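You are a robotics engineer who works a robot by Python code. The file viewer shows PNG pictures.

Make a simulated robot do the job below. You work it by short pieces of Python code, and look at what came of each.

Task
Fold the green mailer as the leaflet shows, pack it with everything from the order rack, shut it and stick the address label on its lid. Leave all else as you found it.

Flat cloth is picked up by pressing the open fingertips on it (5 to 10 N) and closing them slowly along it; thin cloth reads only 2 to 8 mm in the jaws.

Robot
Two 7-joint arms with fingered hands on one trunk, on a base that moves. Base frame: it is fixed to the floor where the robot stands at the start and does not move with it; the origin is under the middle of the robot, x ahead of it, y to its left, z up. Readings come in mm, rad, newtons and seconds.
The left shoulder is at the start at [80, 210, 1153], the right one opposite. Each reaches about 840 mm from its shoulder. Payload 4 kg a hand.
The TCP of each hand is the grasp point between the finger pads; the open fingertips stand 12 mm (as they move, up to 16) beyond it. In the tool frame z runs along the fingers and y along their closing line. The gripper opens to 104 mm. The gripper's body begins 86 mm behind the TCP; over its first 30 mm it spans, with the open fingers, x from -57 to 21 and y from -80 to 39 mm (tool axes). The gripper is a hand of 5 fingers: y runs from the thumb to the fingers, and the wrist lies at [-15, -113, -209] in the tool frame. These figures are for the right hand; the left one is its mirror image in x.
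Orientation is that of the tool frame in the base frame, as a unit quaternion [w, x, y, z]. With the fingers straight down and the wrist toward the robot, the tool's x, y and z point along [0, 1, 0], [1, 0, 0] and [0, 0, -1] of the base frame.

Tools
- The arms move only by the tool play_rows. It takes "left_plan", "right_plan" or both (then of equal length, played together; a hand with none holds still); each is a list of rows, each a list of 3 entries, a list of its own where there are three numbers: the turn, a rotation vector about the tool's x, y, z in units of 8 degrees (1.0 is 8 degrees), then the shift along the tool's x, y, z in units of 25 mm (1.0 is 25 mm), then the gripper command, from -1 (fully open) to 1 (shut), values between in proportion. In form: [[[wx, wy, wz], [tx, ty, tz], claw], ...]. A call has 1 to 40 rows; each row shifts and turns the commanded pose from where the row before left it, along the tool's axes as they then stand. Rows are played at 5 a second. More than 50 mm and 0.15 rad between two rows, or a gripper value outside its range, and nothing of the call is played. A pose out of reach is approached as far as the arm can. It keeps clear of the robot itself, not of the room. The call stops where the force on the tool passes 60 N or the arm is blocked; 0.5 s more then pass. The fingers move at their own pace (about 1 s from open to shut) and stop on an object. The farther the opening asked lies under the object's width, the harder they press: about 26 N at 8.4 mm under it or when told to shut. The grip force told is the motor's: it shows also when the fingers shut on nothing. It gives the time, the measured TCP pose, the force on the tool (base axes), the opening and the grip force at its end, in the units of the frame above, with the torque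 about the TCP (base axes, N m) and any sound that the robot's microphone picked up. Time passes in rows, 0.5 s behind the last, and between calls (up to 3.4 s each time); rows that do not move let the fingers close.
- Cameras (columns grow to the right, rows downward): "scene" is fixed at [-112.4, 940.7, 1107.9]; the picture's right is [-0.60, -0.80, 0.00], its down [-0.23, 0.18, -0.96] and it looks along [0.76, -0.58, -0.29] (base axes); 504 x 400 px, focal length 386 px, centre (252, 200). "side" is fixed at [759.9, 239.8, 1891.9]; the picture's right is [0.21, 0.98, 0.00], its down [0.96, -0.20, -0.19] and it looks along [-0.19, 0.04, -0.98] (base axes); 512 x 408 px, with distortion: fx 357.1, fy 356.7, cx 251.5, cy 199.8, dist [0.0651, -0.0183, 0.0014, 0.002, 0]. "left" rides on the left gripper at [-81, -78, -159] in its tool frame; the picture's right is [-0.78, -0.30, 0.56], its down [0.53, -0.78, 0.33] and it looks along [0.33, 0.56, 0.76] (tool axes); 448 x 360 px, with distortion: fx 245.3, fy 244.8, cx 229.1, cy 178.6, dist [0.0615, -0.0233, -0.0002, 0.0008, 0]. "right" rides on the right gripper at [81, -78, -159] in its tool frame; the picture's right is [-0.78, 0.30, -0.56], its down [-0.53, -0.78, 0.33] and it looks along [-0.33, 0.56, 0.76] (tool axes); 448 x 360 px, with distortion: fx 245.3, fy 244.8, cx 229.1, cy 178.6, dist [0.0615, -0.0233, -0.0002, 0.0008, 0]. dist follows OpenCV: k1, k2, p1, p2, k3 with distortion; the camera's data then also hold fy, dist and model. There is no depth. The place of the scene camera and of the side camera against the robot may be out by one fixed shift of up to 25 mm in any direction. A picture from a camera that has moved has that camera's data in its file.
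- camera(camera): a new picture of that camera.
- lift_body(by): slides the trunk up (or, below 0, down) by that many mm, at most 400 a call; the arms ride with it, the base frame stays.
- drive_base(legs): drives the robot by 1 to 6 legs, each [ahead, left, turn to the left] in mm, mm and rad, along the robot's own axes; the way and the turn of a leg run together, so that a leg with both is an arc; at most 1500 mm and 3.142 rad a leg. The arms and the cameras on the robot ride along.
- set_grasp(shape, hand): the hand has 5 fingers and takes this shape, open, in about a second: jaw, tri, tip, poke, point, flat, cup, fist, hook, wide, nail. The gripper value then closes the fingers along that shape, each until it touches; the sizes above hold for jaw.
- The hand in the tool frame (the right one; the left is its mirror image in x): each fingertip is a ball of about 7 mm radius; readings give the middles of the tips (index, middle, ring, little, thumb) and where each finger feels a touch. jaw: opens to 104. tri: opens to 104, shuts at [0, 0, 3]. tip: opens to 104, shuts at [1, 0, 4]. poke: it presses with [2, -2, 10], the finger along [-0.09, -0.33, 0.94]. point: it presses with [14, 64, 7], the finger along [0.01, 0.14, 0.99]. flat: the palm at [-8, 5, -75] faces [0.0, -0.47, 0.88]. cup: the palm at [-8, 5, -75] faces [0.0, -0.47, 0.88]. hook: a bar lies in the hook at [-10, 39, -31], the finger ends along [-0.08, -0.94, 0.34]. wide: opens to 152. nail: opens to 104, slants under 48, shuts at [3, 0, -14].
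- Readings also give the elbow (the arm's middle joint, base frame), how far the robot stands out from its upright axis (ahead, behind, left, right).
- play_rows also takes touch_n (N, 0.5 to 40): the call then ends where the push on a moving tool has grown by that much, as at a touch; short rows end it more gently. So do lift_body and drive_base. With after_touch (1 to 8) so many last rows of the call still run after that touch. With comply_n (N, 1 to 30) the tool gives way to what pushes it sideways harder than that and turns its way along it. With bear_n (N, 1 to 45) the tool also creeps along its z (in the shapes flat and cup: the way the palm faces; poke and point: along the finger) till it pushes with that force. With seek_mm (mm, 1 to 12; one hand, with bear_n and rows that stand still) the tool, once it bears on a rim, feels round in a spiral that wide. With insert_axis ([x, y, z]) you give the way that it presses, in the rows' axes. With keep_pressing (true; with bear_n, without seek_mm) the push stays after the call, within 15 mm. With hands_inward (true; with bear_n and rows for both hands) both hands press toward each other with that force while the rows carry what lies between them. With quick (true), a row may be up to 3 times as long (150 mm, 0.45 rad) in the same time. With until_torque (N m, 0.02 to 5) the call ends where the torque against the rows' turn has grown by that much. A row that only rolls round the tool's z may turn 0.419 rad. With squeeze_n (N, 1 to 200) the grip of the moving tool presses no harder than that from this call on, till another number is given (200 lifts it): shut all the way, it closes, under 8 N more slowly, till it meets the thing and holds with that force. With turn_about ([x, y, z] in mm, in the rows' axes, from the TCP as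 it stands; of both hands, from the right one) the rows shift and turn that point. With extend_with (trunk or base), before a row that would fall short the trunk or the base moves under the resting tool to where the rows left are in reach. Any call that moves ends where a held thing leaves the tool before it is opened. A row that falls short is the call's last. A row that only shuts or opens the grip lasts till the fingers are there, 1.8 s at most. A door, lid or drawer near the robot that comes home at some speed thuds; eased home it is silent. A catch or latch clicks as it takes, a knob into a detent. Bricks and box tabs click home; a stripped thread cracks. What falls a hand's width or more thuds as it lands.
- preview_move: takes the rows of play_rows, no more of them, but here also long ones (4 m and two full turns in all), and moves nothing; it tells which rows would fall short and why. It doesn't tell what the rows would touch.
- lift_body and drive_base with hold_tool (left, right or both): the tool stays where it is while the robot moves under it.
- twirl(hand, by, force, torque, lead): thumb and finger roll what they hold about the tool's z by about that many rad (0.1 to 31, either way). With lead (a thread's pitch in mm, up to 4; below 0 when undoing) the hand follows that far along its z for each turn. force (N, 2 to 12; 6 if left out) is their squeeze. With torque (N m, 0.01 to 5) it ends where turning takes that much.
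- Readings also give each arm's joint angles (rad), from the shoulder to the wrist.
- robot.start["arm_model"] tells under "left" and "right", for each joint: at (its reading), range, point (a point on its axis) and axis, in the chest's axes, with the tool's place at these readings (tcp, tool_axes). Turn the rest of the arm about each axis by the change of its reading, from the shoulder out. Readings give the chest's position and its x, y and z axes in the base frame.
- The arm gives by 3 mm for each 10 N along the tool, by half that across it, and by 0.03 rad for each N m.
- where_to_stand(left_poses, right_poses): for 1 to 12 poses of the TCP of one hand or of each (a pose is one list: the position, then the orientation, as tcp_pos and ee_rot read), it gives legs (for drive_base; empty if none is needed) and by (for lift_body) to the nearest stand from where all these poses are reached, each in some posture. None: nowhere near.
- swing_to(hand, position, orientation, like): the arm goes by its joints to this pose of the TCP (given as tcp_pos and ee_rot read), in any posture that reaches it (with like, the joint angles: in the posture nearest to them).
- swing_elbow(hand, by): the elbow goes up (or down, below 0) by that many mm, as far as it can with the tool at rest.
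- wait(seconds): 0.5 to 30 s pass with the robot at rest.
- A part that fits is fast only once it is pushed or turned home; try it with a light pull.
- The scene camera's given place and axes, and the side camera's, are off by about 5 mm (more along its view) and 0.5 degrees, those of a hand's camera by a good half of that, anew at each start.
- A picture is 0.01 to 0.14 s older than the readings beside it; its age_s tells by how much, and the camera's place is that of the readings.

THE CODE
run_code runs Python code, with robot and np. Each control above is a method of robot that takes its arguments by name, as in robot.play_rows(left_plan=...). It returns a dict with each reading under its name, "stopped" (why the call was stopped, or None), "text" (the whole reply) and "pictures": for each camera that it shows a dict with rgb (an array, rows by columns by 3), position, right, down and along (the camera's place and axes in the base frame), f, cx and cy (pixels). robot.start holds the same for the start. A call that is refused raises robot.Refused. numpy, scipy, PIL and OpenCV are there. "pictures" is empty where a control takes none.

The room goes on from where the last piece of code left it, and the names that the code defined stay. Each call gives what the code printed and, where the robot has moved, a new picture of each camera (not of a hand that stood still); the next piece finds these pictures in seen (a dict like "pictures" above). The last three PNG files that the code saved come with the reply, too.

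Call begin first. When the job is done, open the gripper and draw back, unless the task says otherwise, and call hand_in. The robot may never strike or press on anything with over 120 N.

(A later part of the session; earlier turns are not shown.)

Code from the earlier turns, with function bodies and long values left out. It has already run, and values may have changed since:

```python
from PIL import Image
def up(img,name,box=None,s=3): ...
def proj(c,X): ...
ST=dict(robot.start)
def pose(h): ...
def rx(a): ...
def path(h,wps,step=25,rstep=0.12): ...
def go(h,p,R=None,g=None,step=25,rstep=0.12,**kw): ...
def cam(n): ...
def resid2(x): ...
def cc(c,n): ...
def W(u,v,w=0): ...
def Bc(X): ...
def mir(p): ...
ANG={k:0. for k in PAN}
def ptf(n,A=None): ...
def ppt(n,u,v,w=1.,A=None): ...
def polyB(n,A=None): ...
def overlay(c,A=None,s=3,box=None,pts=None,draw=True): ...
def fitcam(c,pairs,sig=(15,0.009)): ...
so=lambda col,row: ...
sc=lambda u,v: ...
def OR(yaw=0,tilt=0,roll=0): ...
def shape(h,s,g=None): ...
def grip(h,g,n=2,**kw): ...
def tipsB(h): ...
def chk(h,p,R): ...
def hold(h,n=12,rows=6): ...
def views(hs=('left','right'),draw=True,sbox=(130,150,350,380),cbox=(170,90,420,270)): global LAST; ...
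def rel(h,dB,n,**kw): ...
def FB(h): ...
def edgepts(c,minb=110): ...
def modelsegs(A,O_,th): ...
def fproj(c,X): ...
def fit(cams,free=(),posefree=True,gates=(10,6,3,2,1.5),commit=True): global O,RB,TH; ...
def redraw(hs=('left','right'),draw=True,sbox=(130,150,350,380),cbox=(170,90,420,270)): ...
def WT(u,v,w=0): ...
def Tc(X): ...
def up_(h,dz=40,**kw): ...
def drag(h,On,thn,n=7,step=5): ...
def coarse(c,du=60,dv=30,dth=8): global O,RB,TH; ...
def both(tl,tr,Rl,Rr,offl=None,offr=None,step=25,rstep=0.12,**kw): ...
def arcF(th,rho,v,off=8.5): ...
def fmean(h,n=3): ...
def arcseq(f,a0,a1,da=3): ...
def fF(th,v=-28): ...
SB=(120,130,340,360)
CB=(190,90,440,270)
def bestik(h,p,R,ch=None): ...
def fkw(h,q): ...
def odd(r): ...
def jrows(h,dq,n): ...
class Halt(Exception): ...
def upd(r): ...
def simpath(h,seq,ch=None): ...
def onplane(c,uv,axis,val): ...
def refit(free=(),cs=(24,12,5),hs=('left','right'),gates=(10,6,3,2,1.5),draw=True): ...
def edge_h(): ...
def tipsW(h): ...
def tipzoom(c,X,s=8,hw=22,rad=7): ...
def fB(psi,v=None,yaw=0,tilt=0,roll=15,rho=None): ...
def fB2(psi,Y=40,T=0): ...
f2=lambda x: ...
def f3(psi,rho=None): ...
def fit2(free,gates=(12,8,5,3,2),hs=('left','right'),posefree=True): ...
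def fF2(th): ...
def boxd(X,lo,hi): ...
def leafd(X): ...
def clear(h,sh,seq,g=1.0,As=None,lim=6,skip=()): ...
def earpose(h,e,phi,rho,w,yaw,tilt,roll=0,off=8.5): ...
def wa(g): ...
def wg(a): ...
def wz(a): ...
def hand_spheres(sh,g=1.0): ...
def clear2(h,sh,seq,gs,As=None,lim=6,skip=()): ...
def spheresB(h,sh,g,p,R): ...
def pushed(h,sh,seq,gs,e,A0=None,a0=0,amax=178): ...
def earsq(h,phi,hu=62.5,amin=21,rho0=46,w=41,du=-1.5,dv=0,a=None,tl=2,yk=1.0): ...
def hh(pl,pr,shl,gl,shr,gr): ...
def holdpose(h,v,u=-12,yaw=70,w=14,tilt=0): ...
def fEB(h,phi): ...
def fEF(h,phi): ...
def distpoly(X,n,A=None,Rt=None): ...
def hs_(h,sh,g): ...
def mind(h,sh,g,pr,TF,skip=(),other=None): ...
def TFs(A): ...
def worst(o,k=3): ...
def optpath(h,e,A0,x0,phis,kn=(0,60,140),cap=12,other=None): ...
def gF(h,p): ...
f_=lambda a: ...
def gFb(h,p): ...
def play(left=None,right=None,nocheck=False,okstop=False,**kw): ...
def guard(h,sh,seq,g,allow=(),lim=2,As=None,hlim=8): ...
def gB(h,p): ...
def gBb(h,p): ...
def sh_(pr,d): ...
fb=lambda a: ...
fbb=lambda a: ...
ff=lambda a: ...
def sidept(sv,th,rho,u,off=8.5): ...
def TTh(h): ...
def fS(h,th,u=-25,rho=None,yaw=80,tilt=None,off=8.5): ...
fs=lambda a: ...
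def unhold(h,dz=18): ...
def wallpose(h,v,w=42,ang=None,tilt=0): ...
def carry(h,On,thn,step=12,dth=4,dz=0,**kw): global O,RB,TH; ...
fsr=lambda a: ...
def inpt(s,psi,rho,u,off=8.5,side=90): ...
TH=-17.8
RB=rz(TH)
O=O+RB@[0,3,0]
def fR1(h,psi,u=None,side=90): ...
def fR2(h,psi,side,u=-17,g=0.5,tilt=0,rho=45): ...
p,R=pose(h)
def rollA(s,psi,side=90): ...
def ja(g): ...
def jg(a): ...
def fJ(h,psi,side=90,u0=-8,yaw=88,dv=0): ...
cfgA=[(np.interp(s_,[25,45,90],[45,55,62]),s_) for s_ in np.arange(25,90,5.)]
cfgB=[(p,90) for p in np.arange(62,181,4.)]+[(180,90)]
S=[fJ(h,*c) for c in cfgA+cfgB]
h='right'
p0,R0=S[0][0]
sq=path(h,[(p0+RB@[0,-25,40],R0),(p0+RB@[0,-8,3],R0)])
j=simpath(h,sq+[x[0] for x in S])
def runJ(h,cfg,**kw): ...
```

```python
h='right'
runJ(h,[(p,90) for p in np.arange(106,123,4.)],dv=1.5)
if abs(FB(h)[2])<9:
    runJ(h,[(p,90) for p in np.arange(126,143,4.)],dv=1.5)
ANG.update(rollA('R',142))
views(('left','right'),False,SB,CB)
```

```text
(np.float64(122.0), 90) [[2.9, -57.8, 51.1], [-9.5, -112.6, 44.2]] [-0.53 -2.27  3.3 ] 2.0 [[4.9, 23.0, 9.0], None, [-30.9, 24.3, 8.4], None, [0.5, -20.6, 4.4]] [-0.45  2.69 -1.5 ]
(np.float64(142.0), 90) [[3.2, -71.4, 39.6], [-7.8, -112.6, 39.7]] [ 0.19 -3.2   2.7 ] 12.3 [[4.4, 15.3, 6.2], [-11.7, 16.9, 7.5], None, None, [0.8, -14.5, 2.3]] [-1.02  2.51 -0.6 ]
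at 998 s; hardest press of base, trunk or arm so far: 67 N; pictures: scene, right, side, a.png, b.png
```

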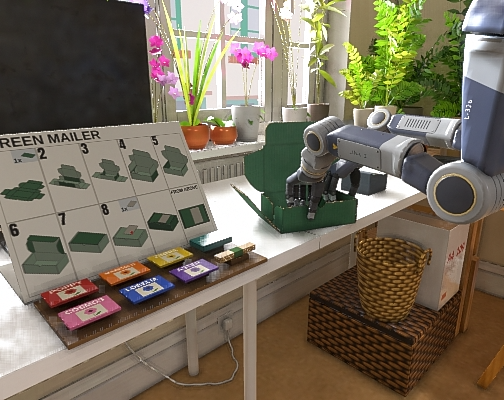

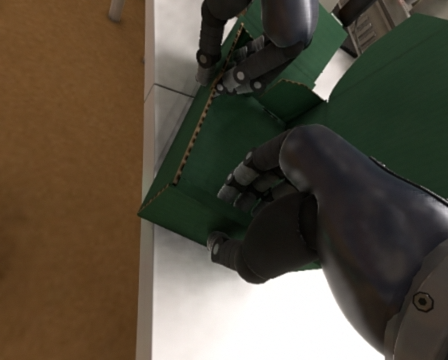

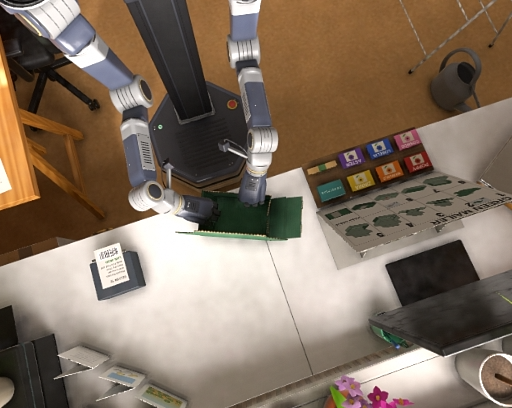

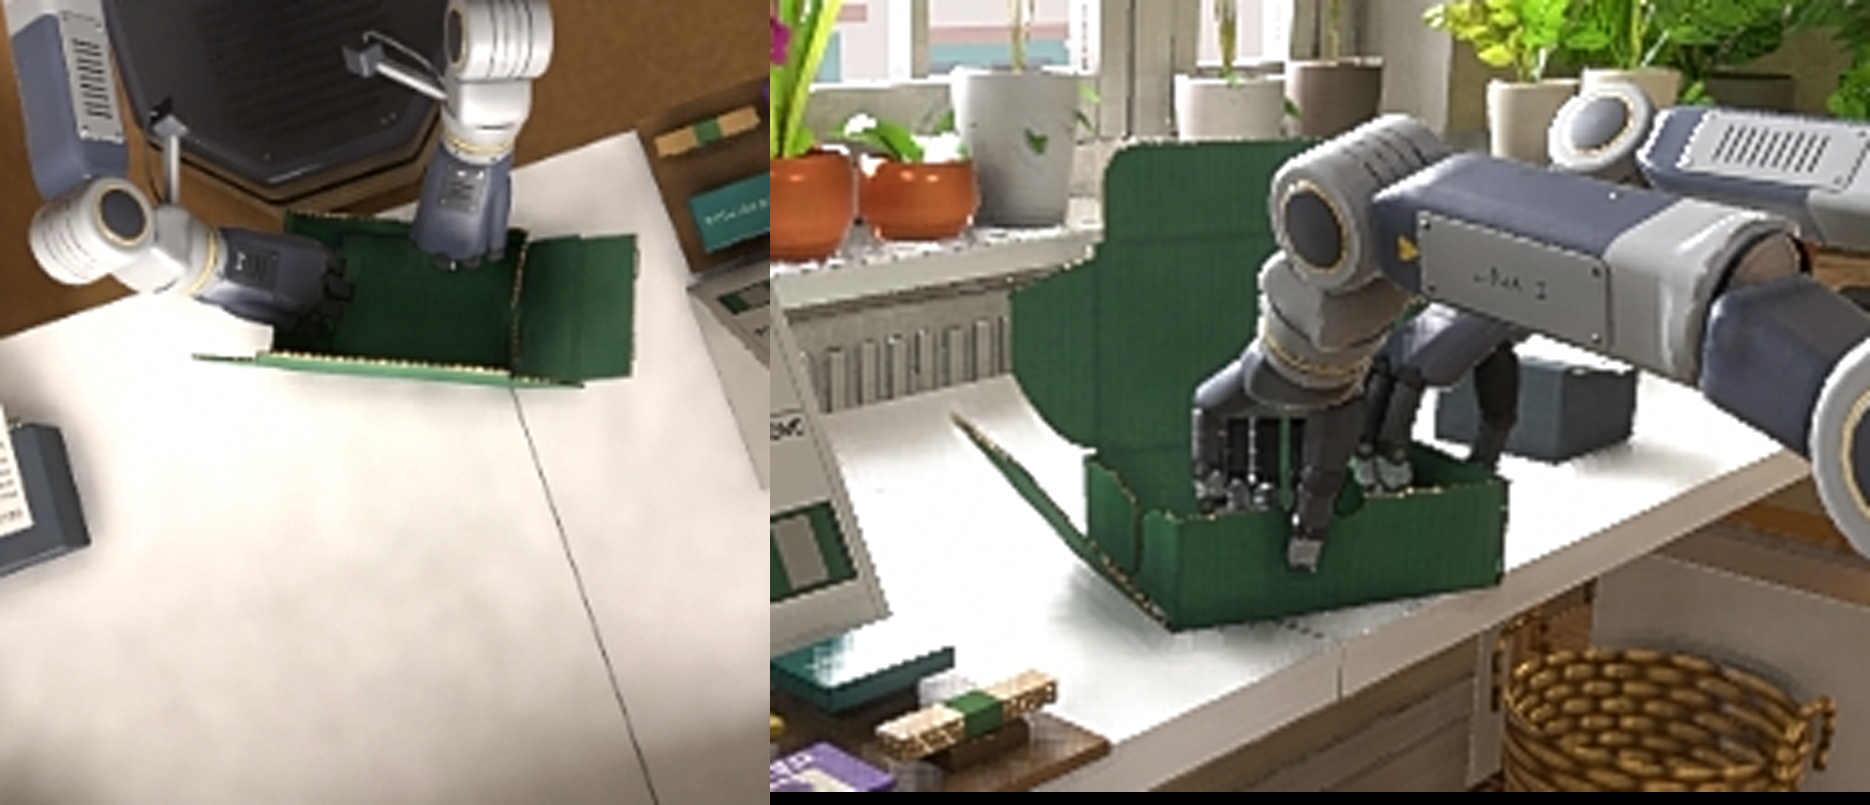

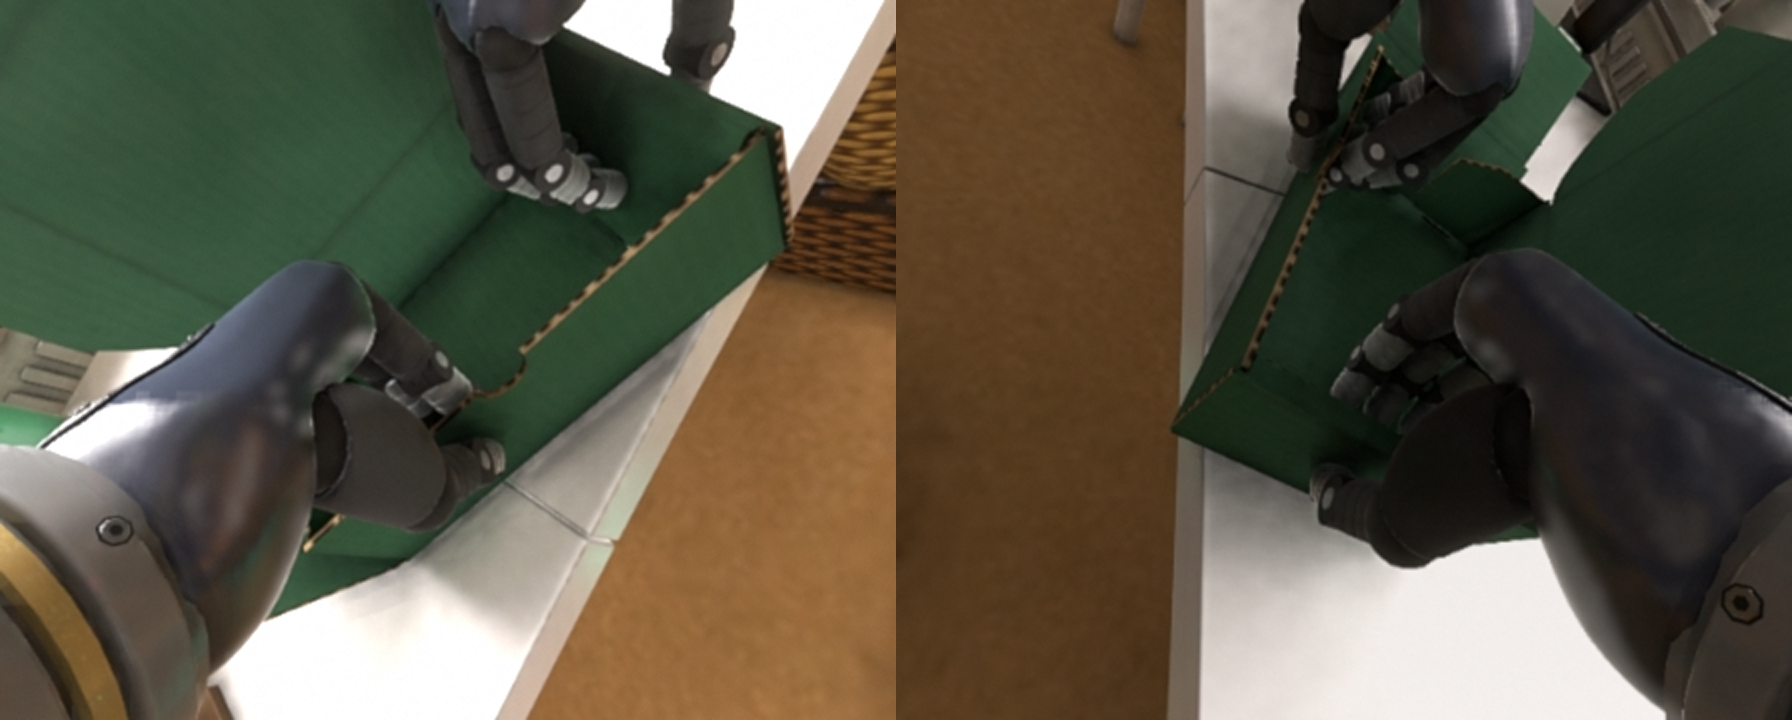

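```python
h='right'
r=runJ(h,[(p,90) for p in np.arange(146,163,4.)],dv=0.5);print([k for k in r if 'sound' in k.lower() or 'heard' in k.lower()],r['right_width'])
r=runJ(h,[(p,90) for p in np.arange(166,179,4.)]+[(180,90)]*2,dv=0.5);print(r['text'])
ANG.update(rollA('R',180))
views(('left','right'),False,SB,CB)
```

```text
(np.float64(162.0), 90) [[4.8, -84.9, 34.3], [-6.9, -110.0, 35.9]] [ 2.08 -4.16  2.8 ] 6.2 [[5.3, 5.3, 2.9], None, [-28.2, 7.4, 0.0], None, [-0.2, -6.2, 1.1]] [-0.89  5.7  -0.1 ]
[] 18.2
(180, 90) [[1.3, -91.3, 30.7], [-10.0, -113.3, 32.8]] [ 0.95 -3.27  4.3 ] 13.7 [[6.0, 5.1, 3.1], [-11.0, 5.9, 2.1], [-28.6, 7.2, -0.3], [-43.2, 7.1, -11.3], [0.2, -4.3, 0.9]] [-0.81  4.15 -0.6 ]
t: 1001.4
left_tcp_pos: [530.0, 284.8, 776.0]
left_ee_rot: [0.0, 0.85, 0.527, 0.003]
left_force: [0.5, 4.2, -0.6]
left_torque: [0.02, -0.03, 0.06]
left_width: 0.0
left_finger_force: 24.0
left_shape: jaw
left_fingertips: [[-6.8, 3.7, 5.0], [10.7, 2.2, 4.4], [27.1, -1.6, 0.3], [43.9, 2.1, -11.3], [-1.4, -9.2, 2.3]]
left_touch: [[-7.8, -1.2, 4.1], [10.4, -2.3, 3.8], [25.7, -6.6, -0.4], -, [0.3, -4.2, 3.0]]
left_joint angles: [-0.414, 0.171, 0.26, 1.497, 0.241, -1.073, -0.492]
left_elbow: [132.8, 359.4, 938.6]
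right_tcp_pos: [540.1, 141.1, 767.7]
right_ee_rot: [-0.002, 0.17, 0.985, -0.013]
right_force: [-0.1, -3.4, 4.3]
right_torque: [0.0, 0.05, 0.1]
right_width: 12.9
right_finger_force: 13.7
right_shape: jaw
right_fingertips: [[5.6, 8.6, 3.3], [-11.0, 11.9, 2.3], [-26.9, 12.0, -0.6], [-41.7, 12.0, -12.3], [-0.3, -10.5, 0.8]]
right_touch: [[6.0, 5.1, 3.1], [-11.0, 5.9, 2.1], [-28.6, 7.2, -0.3], [-43.2, 7.1, -11.3], [0.2, -4.3, 0.9]]
right_joint angles: [-0.595, 0.361, 0.693, 1.323, 0.353, -1.372, -1.229]
right_elbow: [217.5, 24.8, 950.2]
right joints allow a turn about the tool's z of: [3.665, -1.92]
trunk travel left (down, up): [-612.0, 228.0]
robot x, y, heading: [51.8, 152.5, 0.123]
stands out: [551.0, 270.0, 296.0, 299.0]
chest position: [54.9, 153.8, 1237.9]
chest axes: [[0.9925, 0.1224, -0.0019], [-0.1224, 0.9925, -0.0003], [0.0018, 0.0005, 1.0]]
hardest press of base, trunk or arm so far: 67 N
stops so far: 6, the hardest at 64 N
at 1001 s; hardest press of base, trunk or arm so far: 67 N; pictures: scene, right, side, a.png, b.png
```

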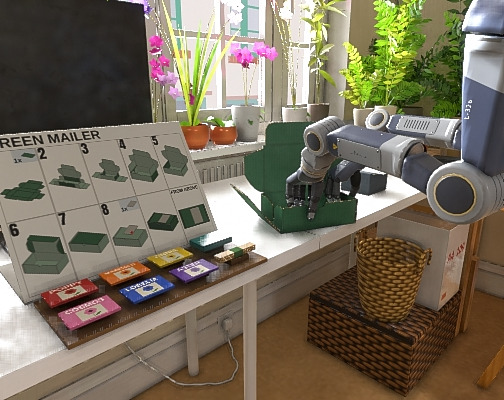

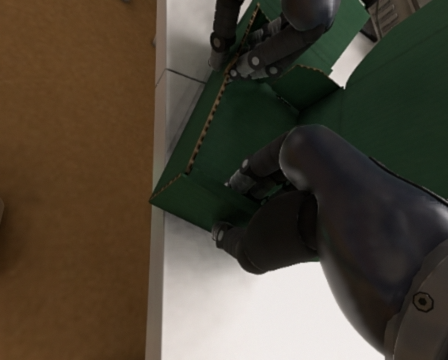

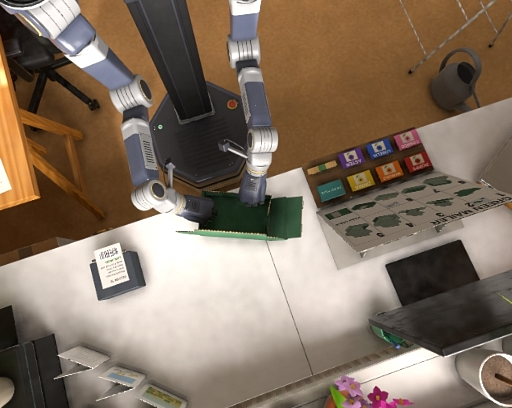

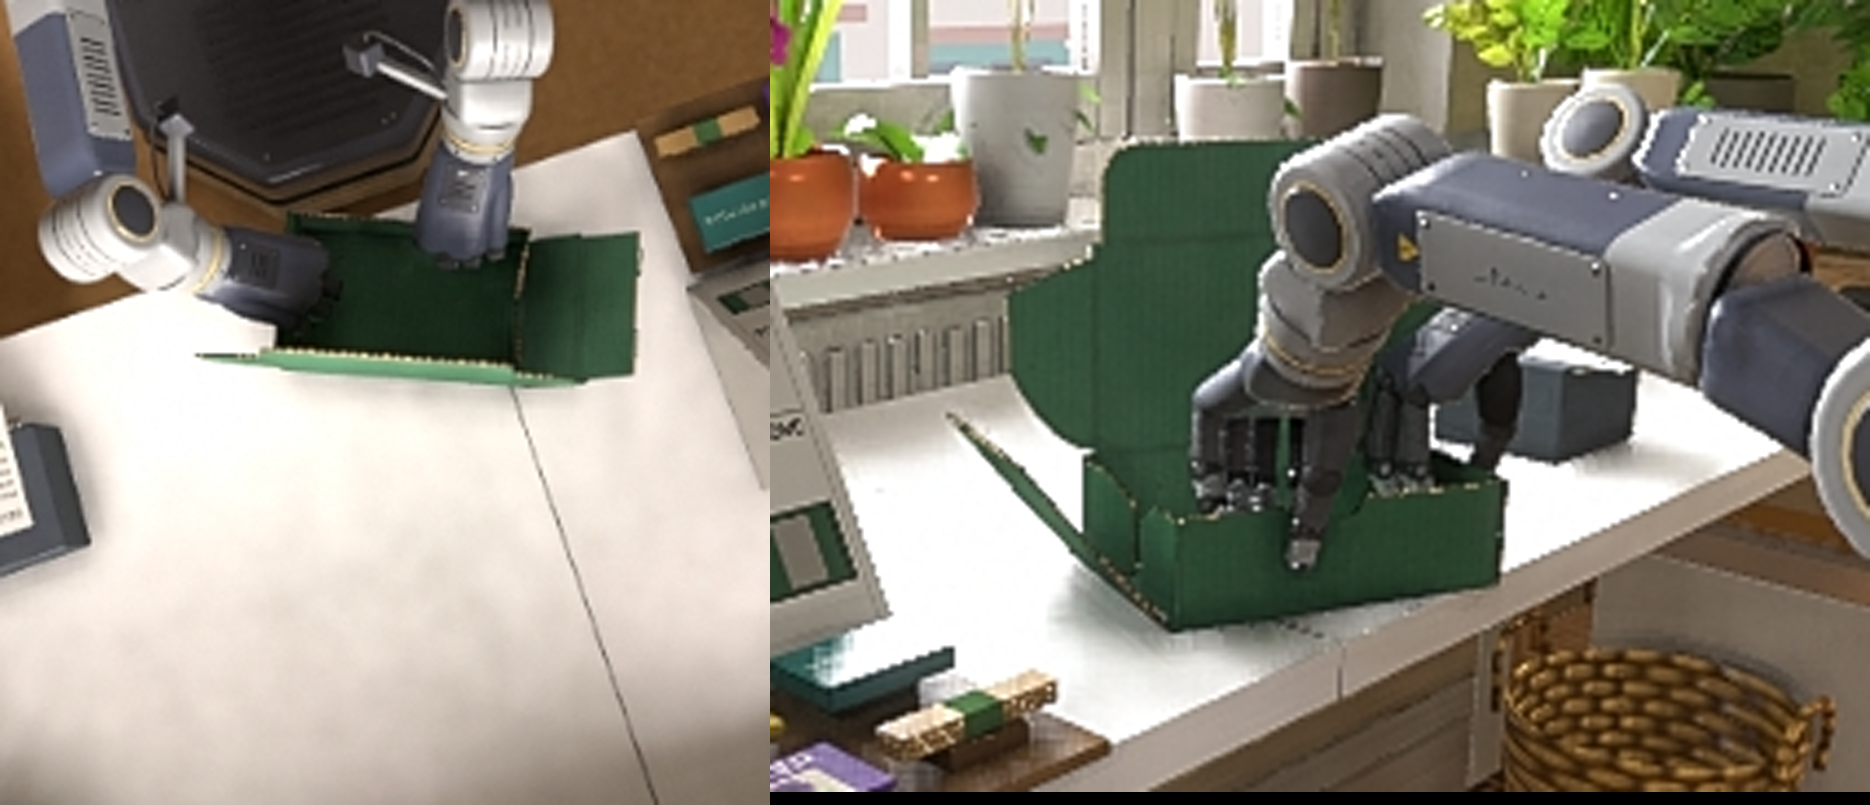

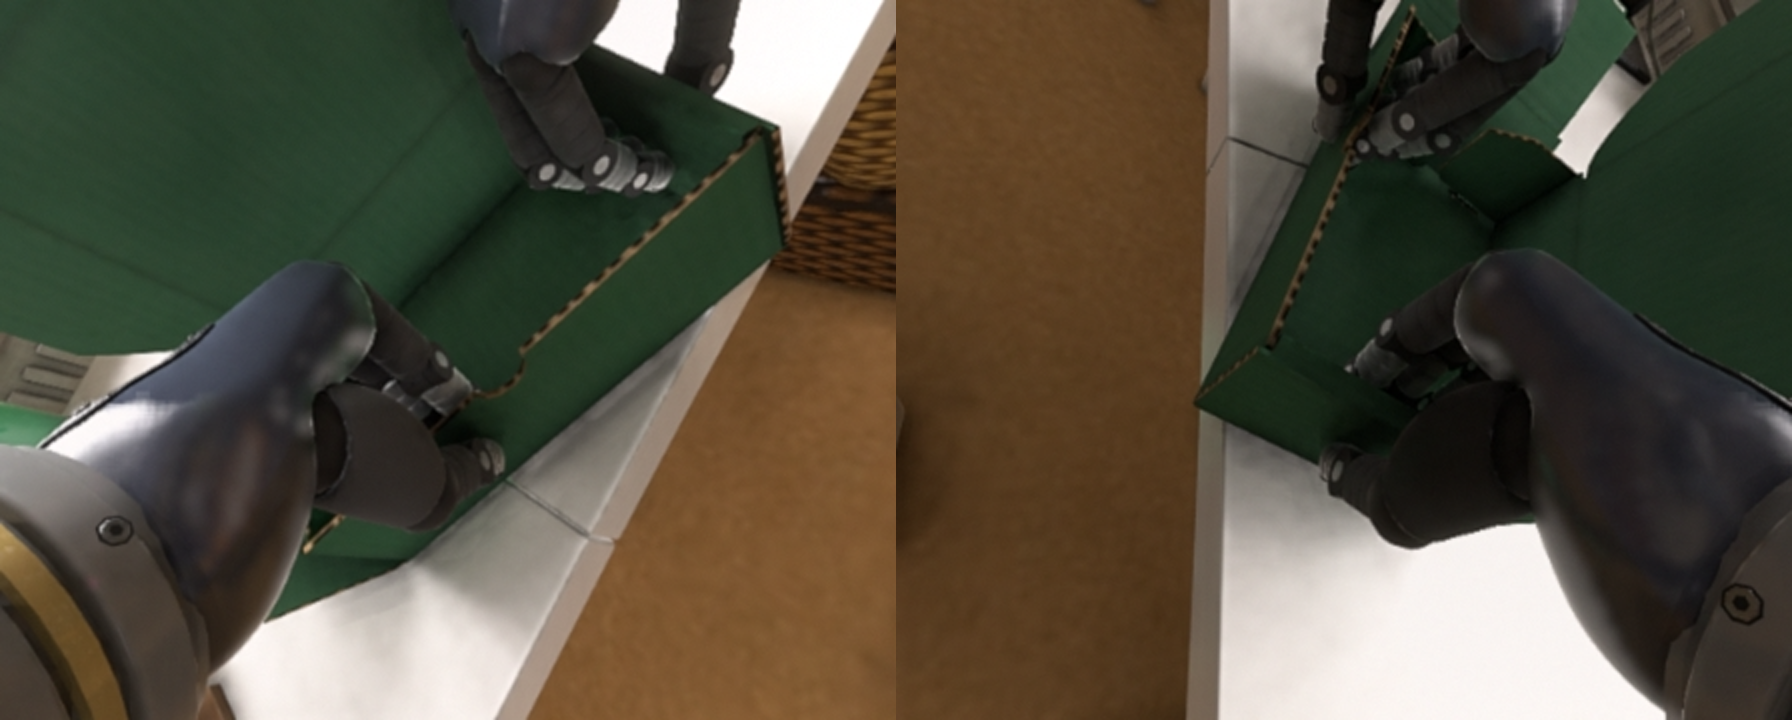

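```python
h='right'
r=grip(h,1,3);print(r['stopped'],r['right_width'],r['right_finger_force'],FB(h),ST.get('right_touch'))
print([l for l in r['text'].split('\n') if not l.startswith(('left_','right_','chest','robot','stands','trunk'))])
r=rel(h,[0,-2.5,0],3);print(r['stopped'],r['right_width'],r['right_finger_force'],FB(h),ST.get('right_touch'))
print([l for l in r['text'].split('\n') if not l.startswith(('left_','right_','chest','robot','stands','trunk'))])
c=cc(cam('left'),'left');up(c['rgb'],'b.png',box=(230,10,410,150),s=7)
```

```text
None 9.8 25.8 [ 1.61 -3.05  4.1 ] [[6.4, 4.9, 2.7], [-11.0, 5.6, 1.8], [-28.3, 6.9, -0.5], [-42.7, 6.8, -11.9], [0.1, -3.9, 2.3]]
['t: 1002.2', "right joints allow a turn about the tool's z of: [3.665, -1.92]", 'hardest press of base, trunk or arm so far: 67 N', 'stops so far: 6, the hardest at 64 N']
None 9.6 26.7 [-0.83 -1.    2.6 ] [[6.0, 5.0, 3.1], [-11.1, 5.9, 2.3], [-28.3, 6.8, 0.1], [-42.6, 7.4, -11.9], [-0.2, -3.9, 0.6]]
['t: 1003.0', "right joints allow a turn about the tool's z of: [3.665, -2.094]", 'hardest press of base, trunk or arm so far: 67 N', 'stops so far: 6, the hardest at 64 N']
at 1003 s; hardest press of base, trunk or arm so far: 67 N; pictures: scene, right, side, b.png
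```

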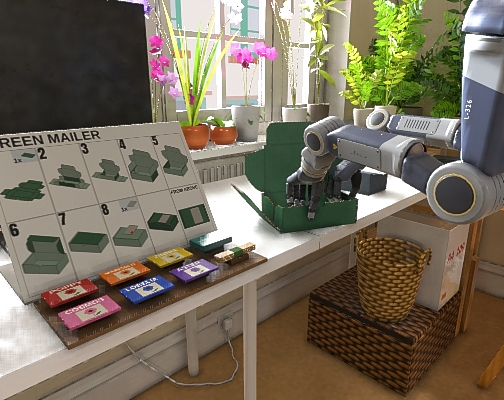

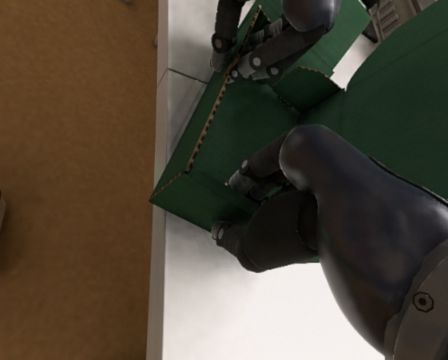

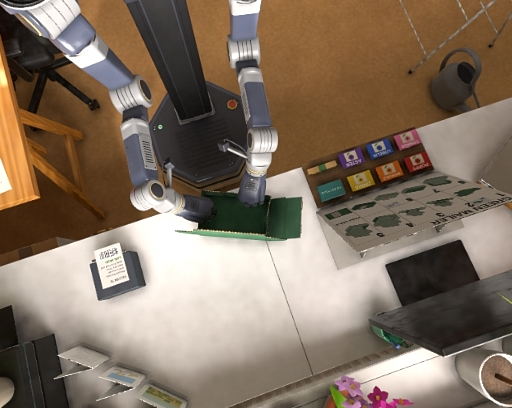

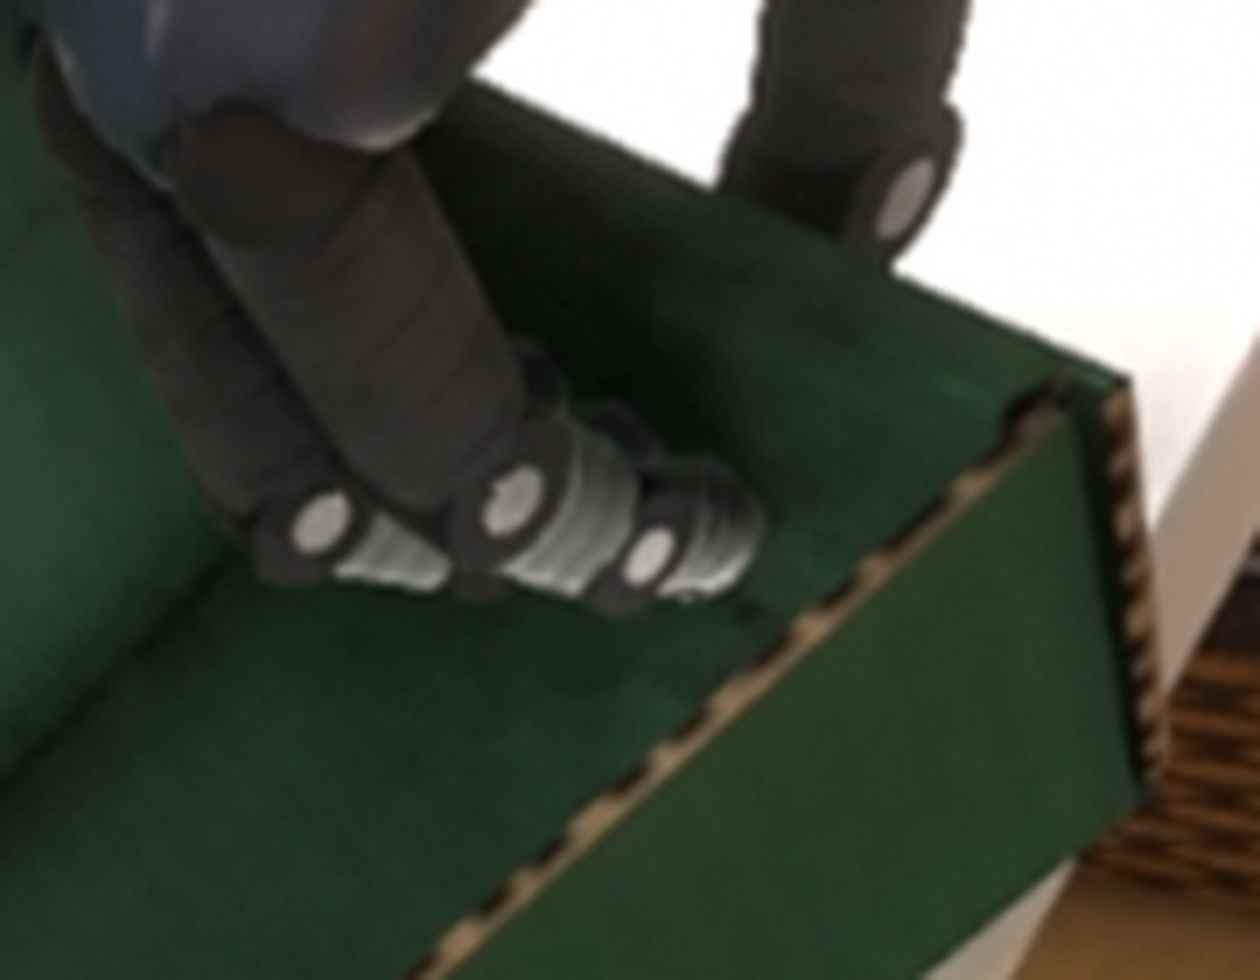

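```python
print([(k,ST[k]) for k in list(ST.keys())[-8:]])
h='right'
r=grip(h,0.62,3);print(r['stopped'],r['right_width'],r['right_finger_force'],FB(h),r.get('right_touch'),odd(r))
c=cc(cam('left'),'left');up(c['rgb'],'b.png',box=(230,10,410,150),s=7)
```

```text
[('stopped in row 5 (right hand)', "the force on the tool changed by as much as was asked; the commanded pose now lies on the row's line, as far along as the tool got"), ('stopped in row 9 (left hand)', "the force on the tool changed by as much as was asked; the commanded pose now lies on the row's line, as far along as the tool got"), ('stopped in row 5 (left hand)', "the force on the tool changed by as much as was asked; the commanded pose now lies on the row's line, as far along as the tool got"), ('stopped in row 12 (right hand)', 'the force on the tool passed its limit at 64 N (the readings are from after the stop) (hand on the other arm); the commanded pose is now the measured one'), ('right_still pressing with', 22), ('stopped in row 2 (right hand)', 'the held thing left the tool; the commanded pose is now the measured one'), ('left_touch', [[-7.4, -0.1, 3.7], [10.4, -2.8, 4.0], [26.6, -5.8, -0.2], None, [0.3, -3.8, 2.6]]), ('right_touch', [[6.0, 5.0, 3.1], [-11.1, 5.9, 2.3], [-28.3, 6.8, 0.1], [-42.6, 7.4, -11.9], [-0.2, -3.9, 0.6]])]
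None 21.9 0.1 [-0.3  1.9  0. ] [[6.8, 8.5, 4.2], None, None, None, None] ['left_touch: [[-7.4, -0.2, 4.3], [9.9, -2.6, 3.2], [25.6, -6.1, 0.6], -, [0.3, -4.0, 3.6]]', 'right_touch: [[6.8, 8.5, 4.2], -, -, -, -]']
at 1004 s; hardest press of base, trunk or arm so far: 67 N; pictures: scene, right, side, b.png
```

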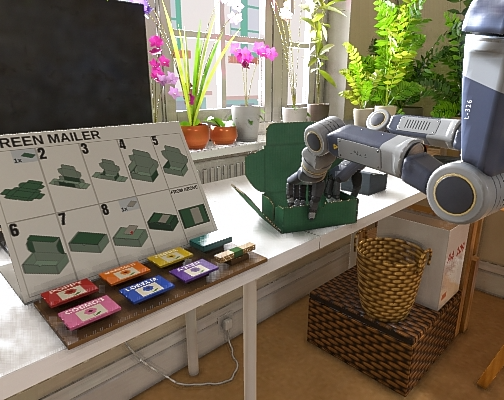

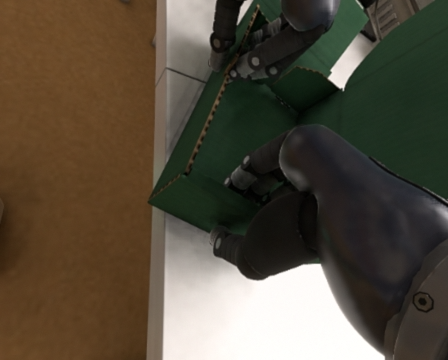

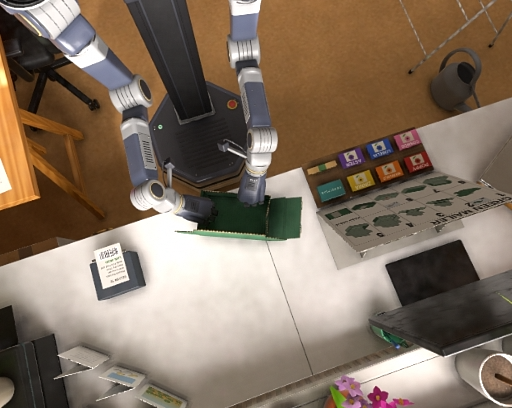

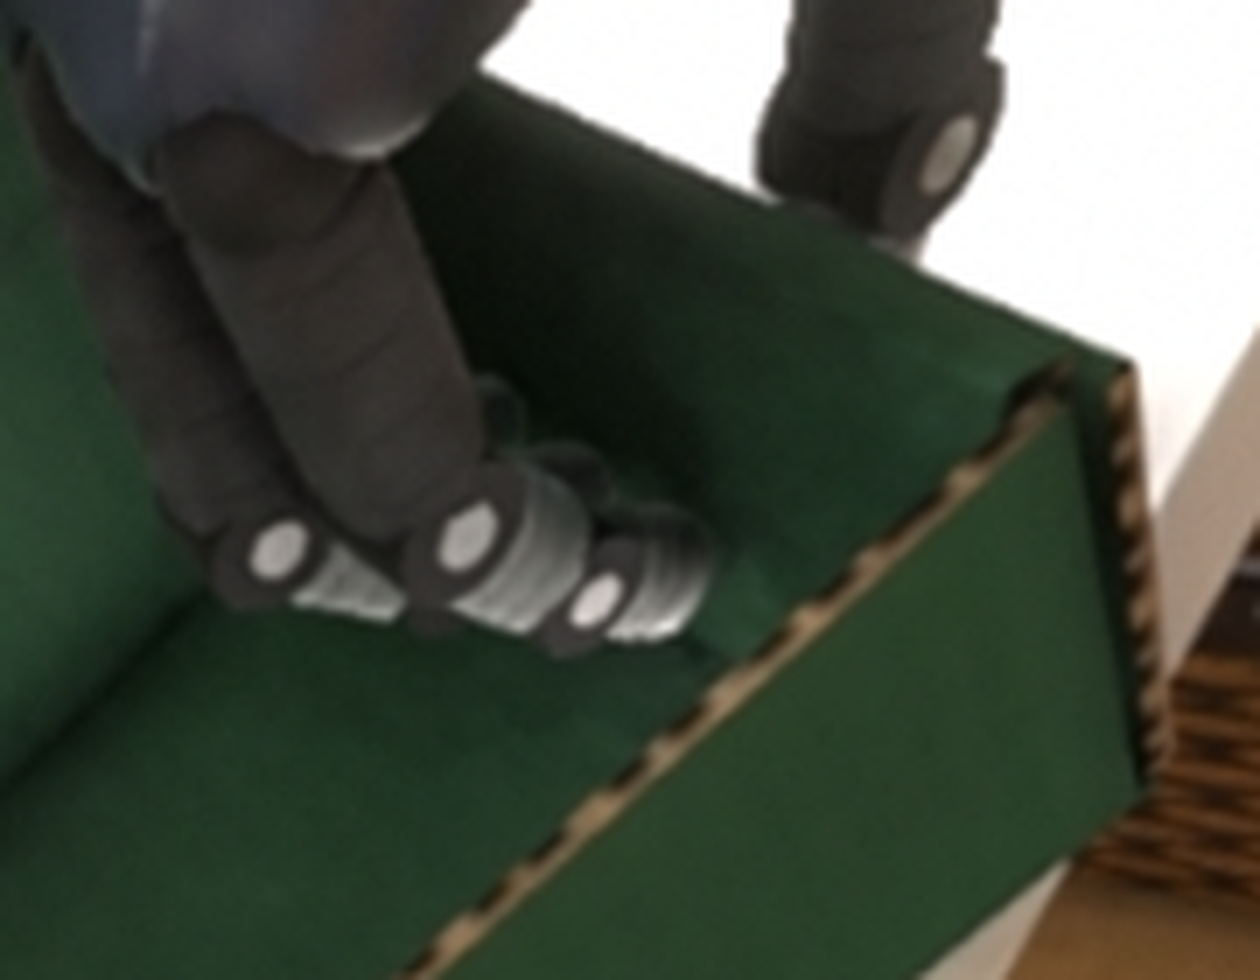

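```python
h='right'
r=rel(h,[0,1.0,-14],4);print(r['stopped'],FB(h),r.get('right_touch'))
r=grip(h,1,4);print(r['stopped'],r['right_width'],r['right_finger_force'],FB(h),r.get('right_touch'),odd(r))
print(tipsB(h))
c=cc(cam('left'),'left');up(c['rgb'],'b.png',box=(230,10,410,150),s=7)
```

```text
None [ 0.63 -3.58  2.7 ] [[5.0, 7.3, 2.7], None, [-27.8, 8.2, 1.2], None, [1.1, -5.4, 1.5]]
None 12.4 26.0 [ 1.33 -3.14  1.5 ] [[6.7, 5.6, 2.8], [-11.0, 6.0, 2.1], [-27.9, 6.2, -0.2], [-42.9, 7.7, -12.0], [-0.1, -3.5, 0.4]] ['left_touch: [[-7.5, 0.4, 4.5], [10.7, -3.3, 4.6], [26.0, -6.2, 0.4], -, [0.9, -4.6, 3.0]]', 'right_touch: [[6.7, 5.6, 2.8], [-11.0, 6.0, 2.1], [-27.9, 6.2, -0.2], [-42.9, 7.7, -12.0], [-0.1, -3.5, 0.4]]']
[[ -15.64  -93.23   15.85]
 [   0.3   -92.4    17.19]
 [  18.63  -91.76   18.53]
 [  33.62  -93.15   30.22]
 [ -10.32 -111.57   17.49]]
at 1007 s; hardest press of base, trunk or arm so far: 67 N; pictures: scene, right, side, b.png
```

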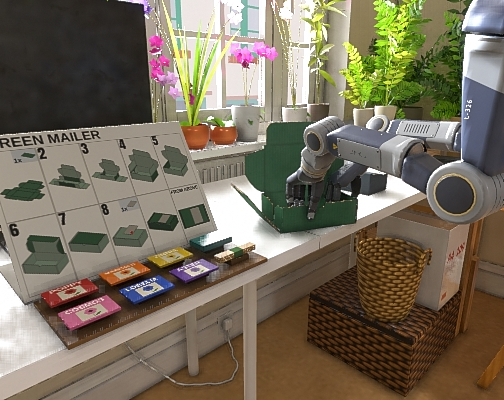

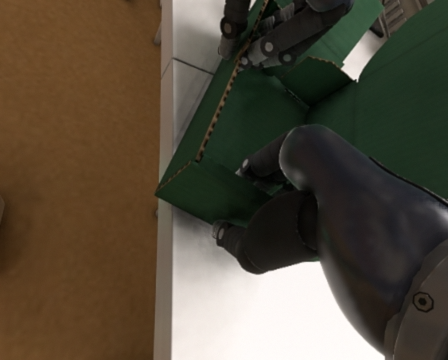

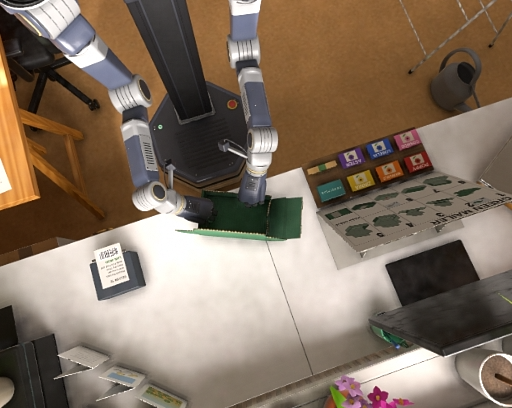

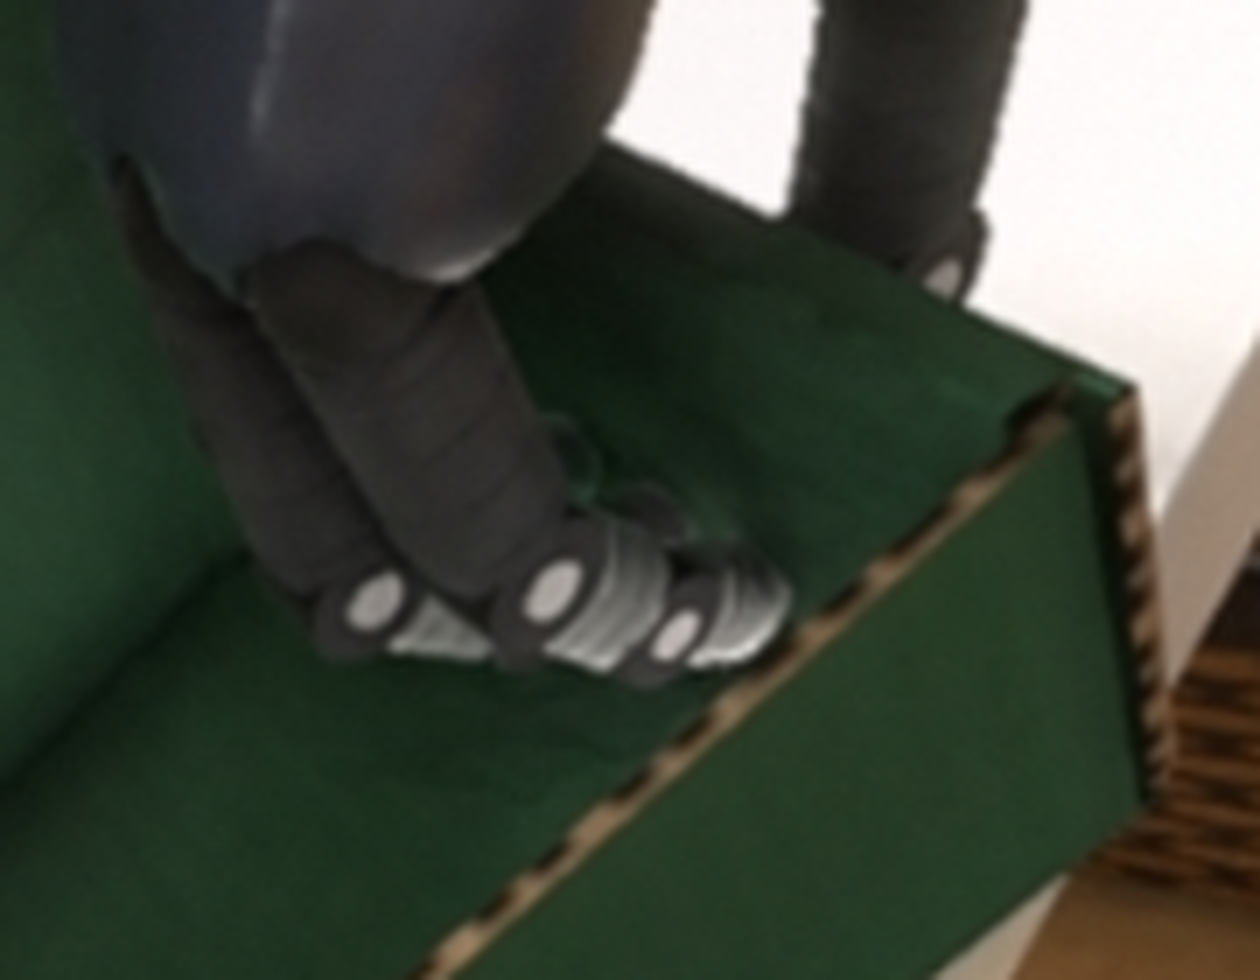

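```python
h='right'
def tiltpinch(h,d,dz=0,n=4,dv=0):
    p,R=pose(h);c=p+R@[0,-8,2]
    sq=[]
    for k in range(1,n+1):
        Rk=R@rx(-d*k/n);sq.append((c+RB@[0,dv*k/n,dz*k/n]-Rk@[0,-8,2],Rk))
    r=play(**{h:sq+[sq[-1]]},quiet=True,okstop=True)
    print(r[h+'_width'],r[h+'_finger_force'],FB(h),r[h+'_torque'],np.round(tipsB(h)[[1,4]],1).tolist(),odd(r))
tiltpinch(h,-7,-1.5)
c0=cc(cam('left'),'left')
tiltpinch(h,-6,-1.0)
c=cc(cam('left'),'left');up(c['rgb'],'b.png',box=(230,10,410,150),s=7)
```

```text
12.3 26.1 [-1.15 -1.32  5.1 ] [0.09, -0.01, 0.07] [[1.1, -93.2, 15.1], [-10.8, -112.2, 19.4]] ['left_touch: [[-6.8, -0.6, 3.4], [10.2, -2.8, 3.2], [25.7, -6.1, 0.1], -, [1.0, -3.8, 3.0]]', 'right_touch: [[5.3, 5.6, 2.5], [-11.1, 6.3, 2.7], [-27.7, 7.5, 0.1], [-42.3, 5.7, -11.7], [0.2, -3.6, -0.1]]']
11.6 26.4 [ 0.48 -3.1   9.1 ] [0.12, -0.11, 0.05] [[2.2, -93.4, 14.6], [-10.8, -111.7, 20.0]] ['left_touch: [[-7.3, 0.0, 4.6], [11.2, -2.4, 3.1], [26.0, -5.9, -0.6], -, [1.6, -3.8, 3.0]]', 'right_touch: [[6.9, 5.6, 2.5], [-11.1, 6.0, 2.5], [-27.8, 6.2, -0.2], -, [0.5, -5.3, 0.7]]']
at 1009 s; hardest press of base, trunk or arm so far: 67 N; pictures: scene, right, side, b.png
```

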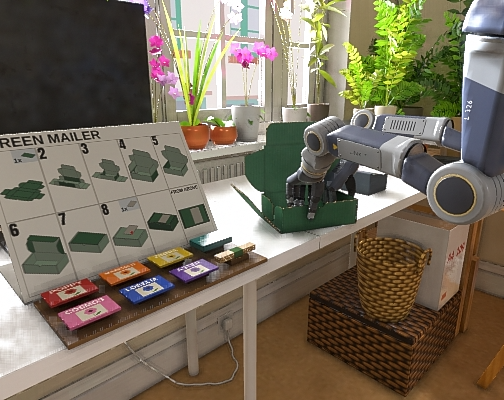

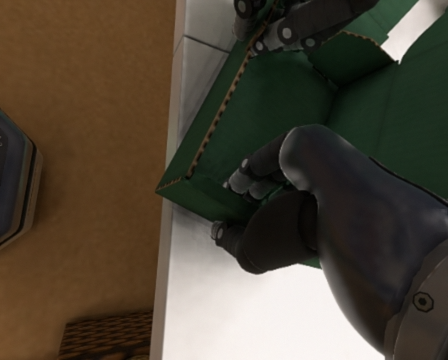

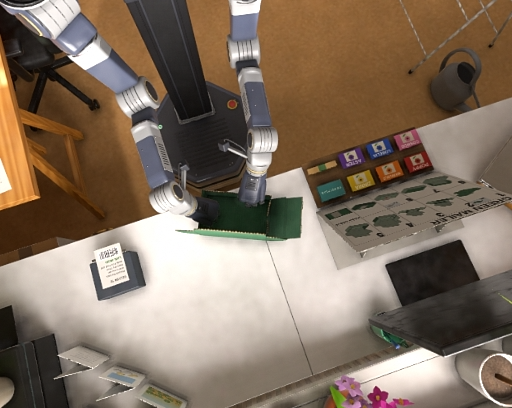

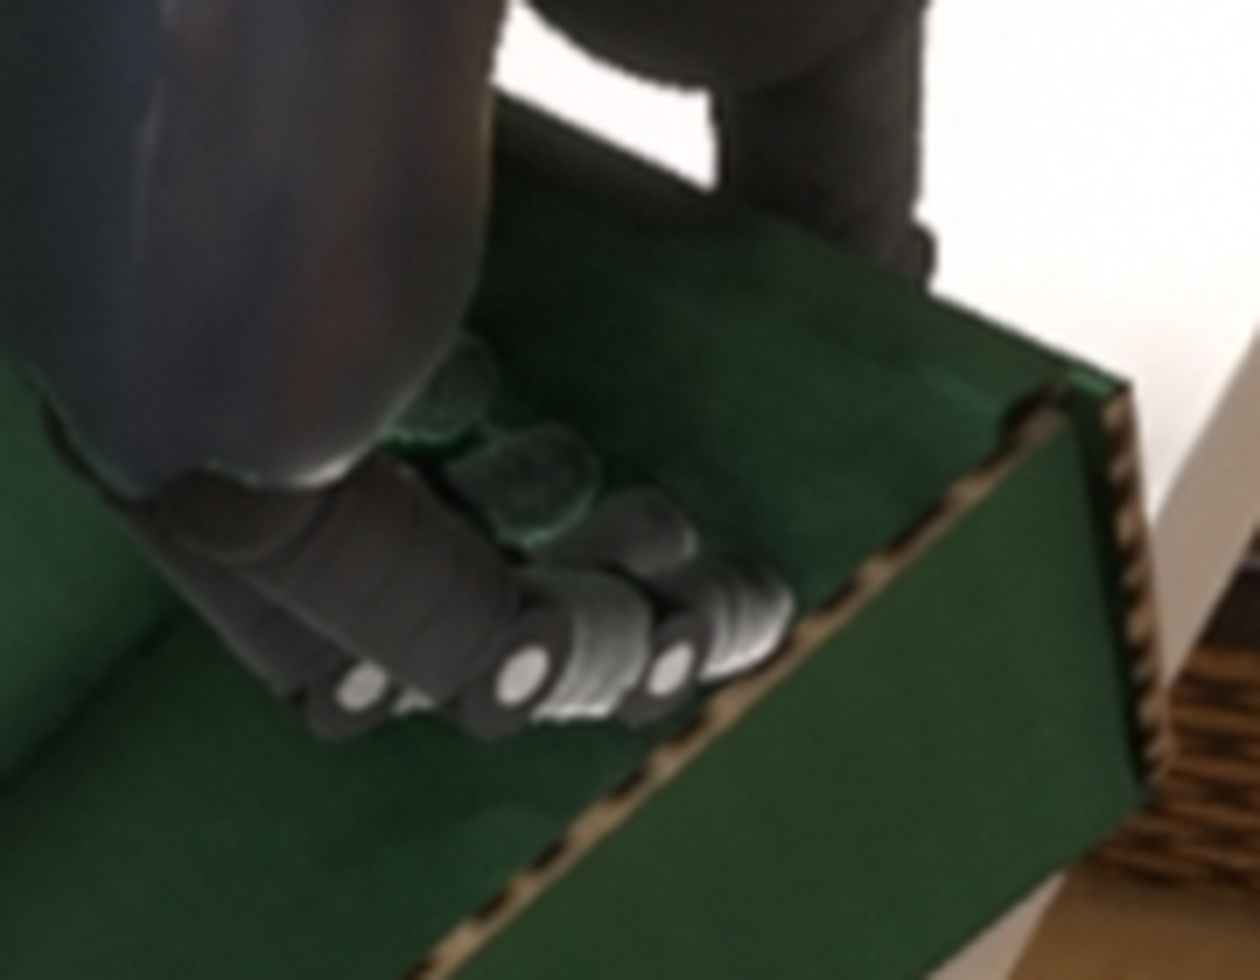

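```python
h='right'
tiltpinch(h,13,2.0)
ANG.update(sideR=90,rollR=90,inR=90,earFR=90,earBR=90,back=88)
views(('left','right'),False,SB,CB)
fit(list(LAST.values()),('back','front'),gates=(6,3,2,1.5));print(Tc(O),TH)
def zoom(c,X,hw=28,s=14,draw=True):
    x,y=np.round(np.ravel(proj(c,X))[:2]).astype(int);H_,W_=c['rgb'].shape[:2]
    x=int(np.clip(x,hw,W_-hw));y=int(np.clip(y,hw,H_-hw))
    c2=dict(c);c2['rgb']=np.clip(255*(c['rgb']/255.)**0.6,0,255).astype(np.uint8)
    return overlay(c2,s=s,box=(x-hw,y-hw,x+hw,y+hw),draw=draw)
X=W(-62,-103,55)
Image.fromarray(np.vstack([np.hstack([zoom(LAST[k],X,draw=d) for k in('left','right')]) for d in(False,True)])).save('b.png')
```

```text
11.3 26.1 [ 1.53 -2.45  2.5 ] [-0.04, 0.07, 0.11] [[1.0, -93.0, 16.6], [-11.4, -111.9, 18.2]] ['left_touch: [[-7.0, -0.3, 3.3], [10.9, -2.6, 4.1], [26.5, -6.4, 0.2], -, [1.0, -4.3, 3.3]]', 'right_touch: [[6.8, 6.5, 3.3], [-11.3, 5.9, 1.8], [-27.7, 7.2, -0.2], [-42.9, 6.5, -11.0], [0.5, -4.4, 0.1]]']
fit [582.41 237.62 -17.03] {'back': 86.9, 'front': 92.2} rms 0.65 [455, 514, 342, 20]
[-84.4   22.27   0.  ] -17.03262121006473
at 1010 s; hardest press of base, trunk or arm so far: 67 N; pictures: scene, right, side, a.png, b.png
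```

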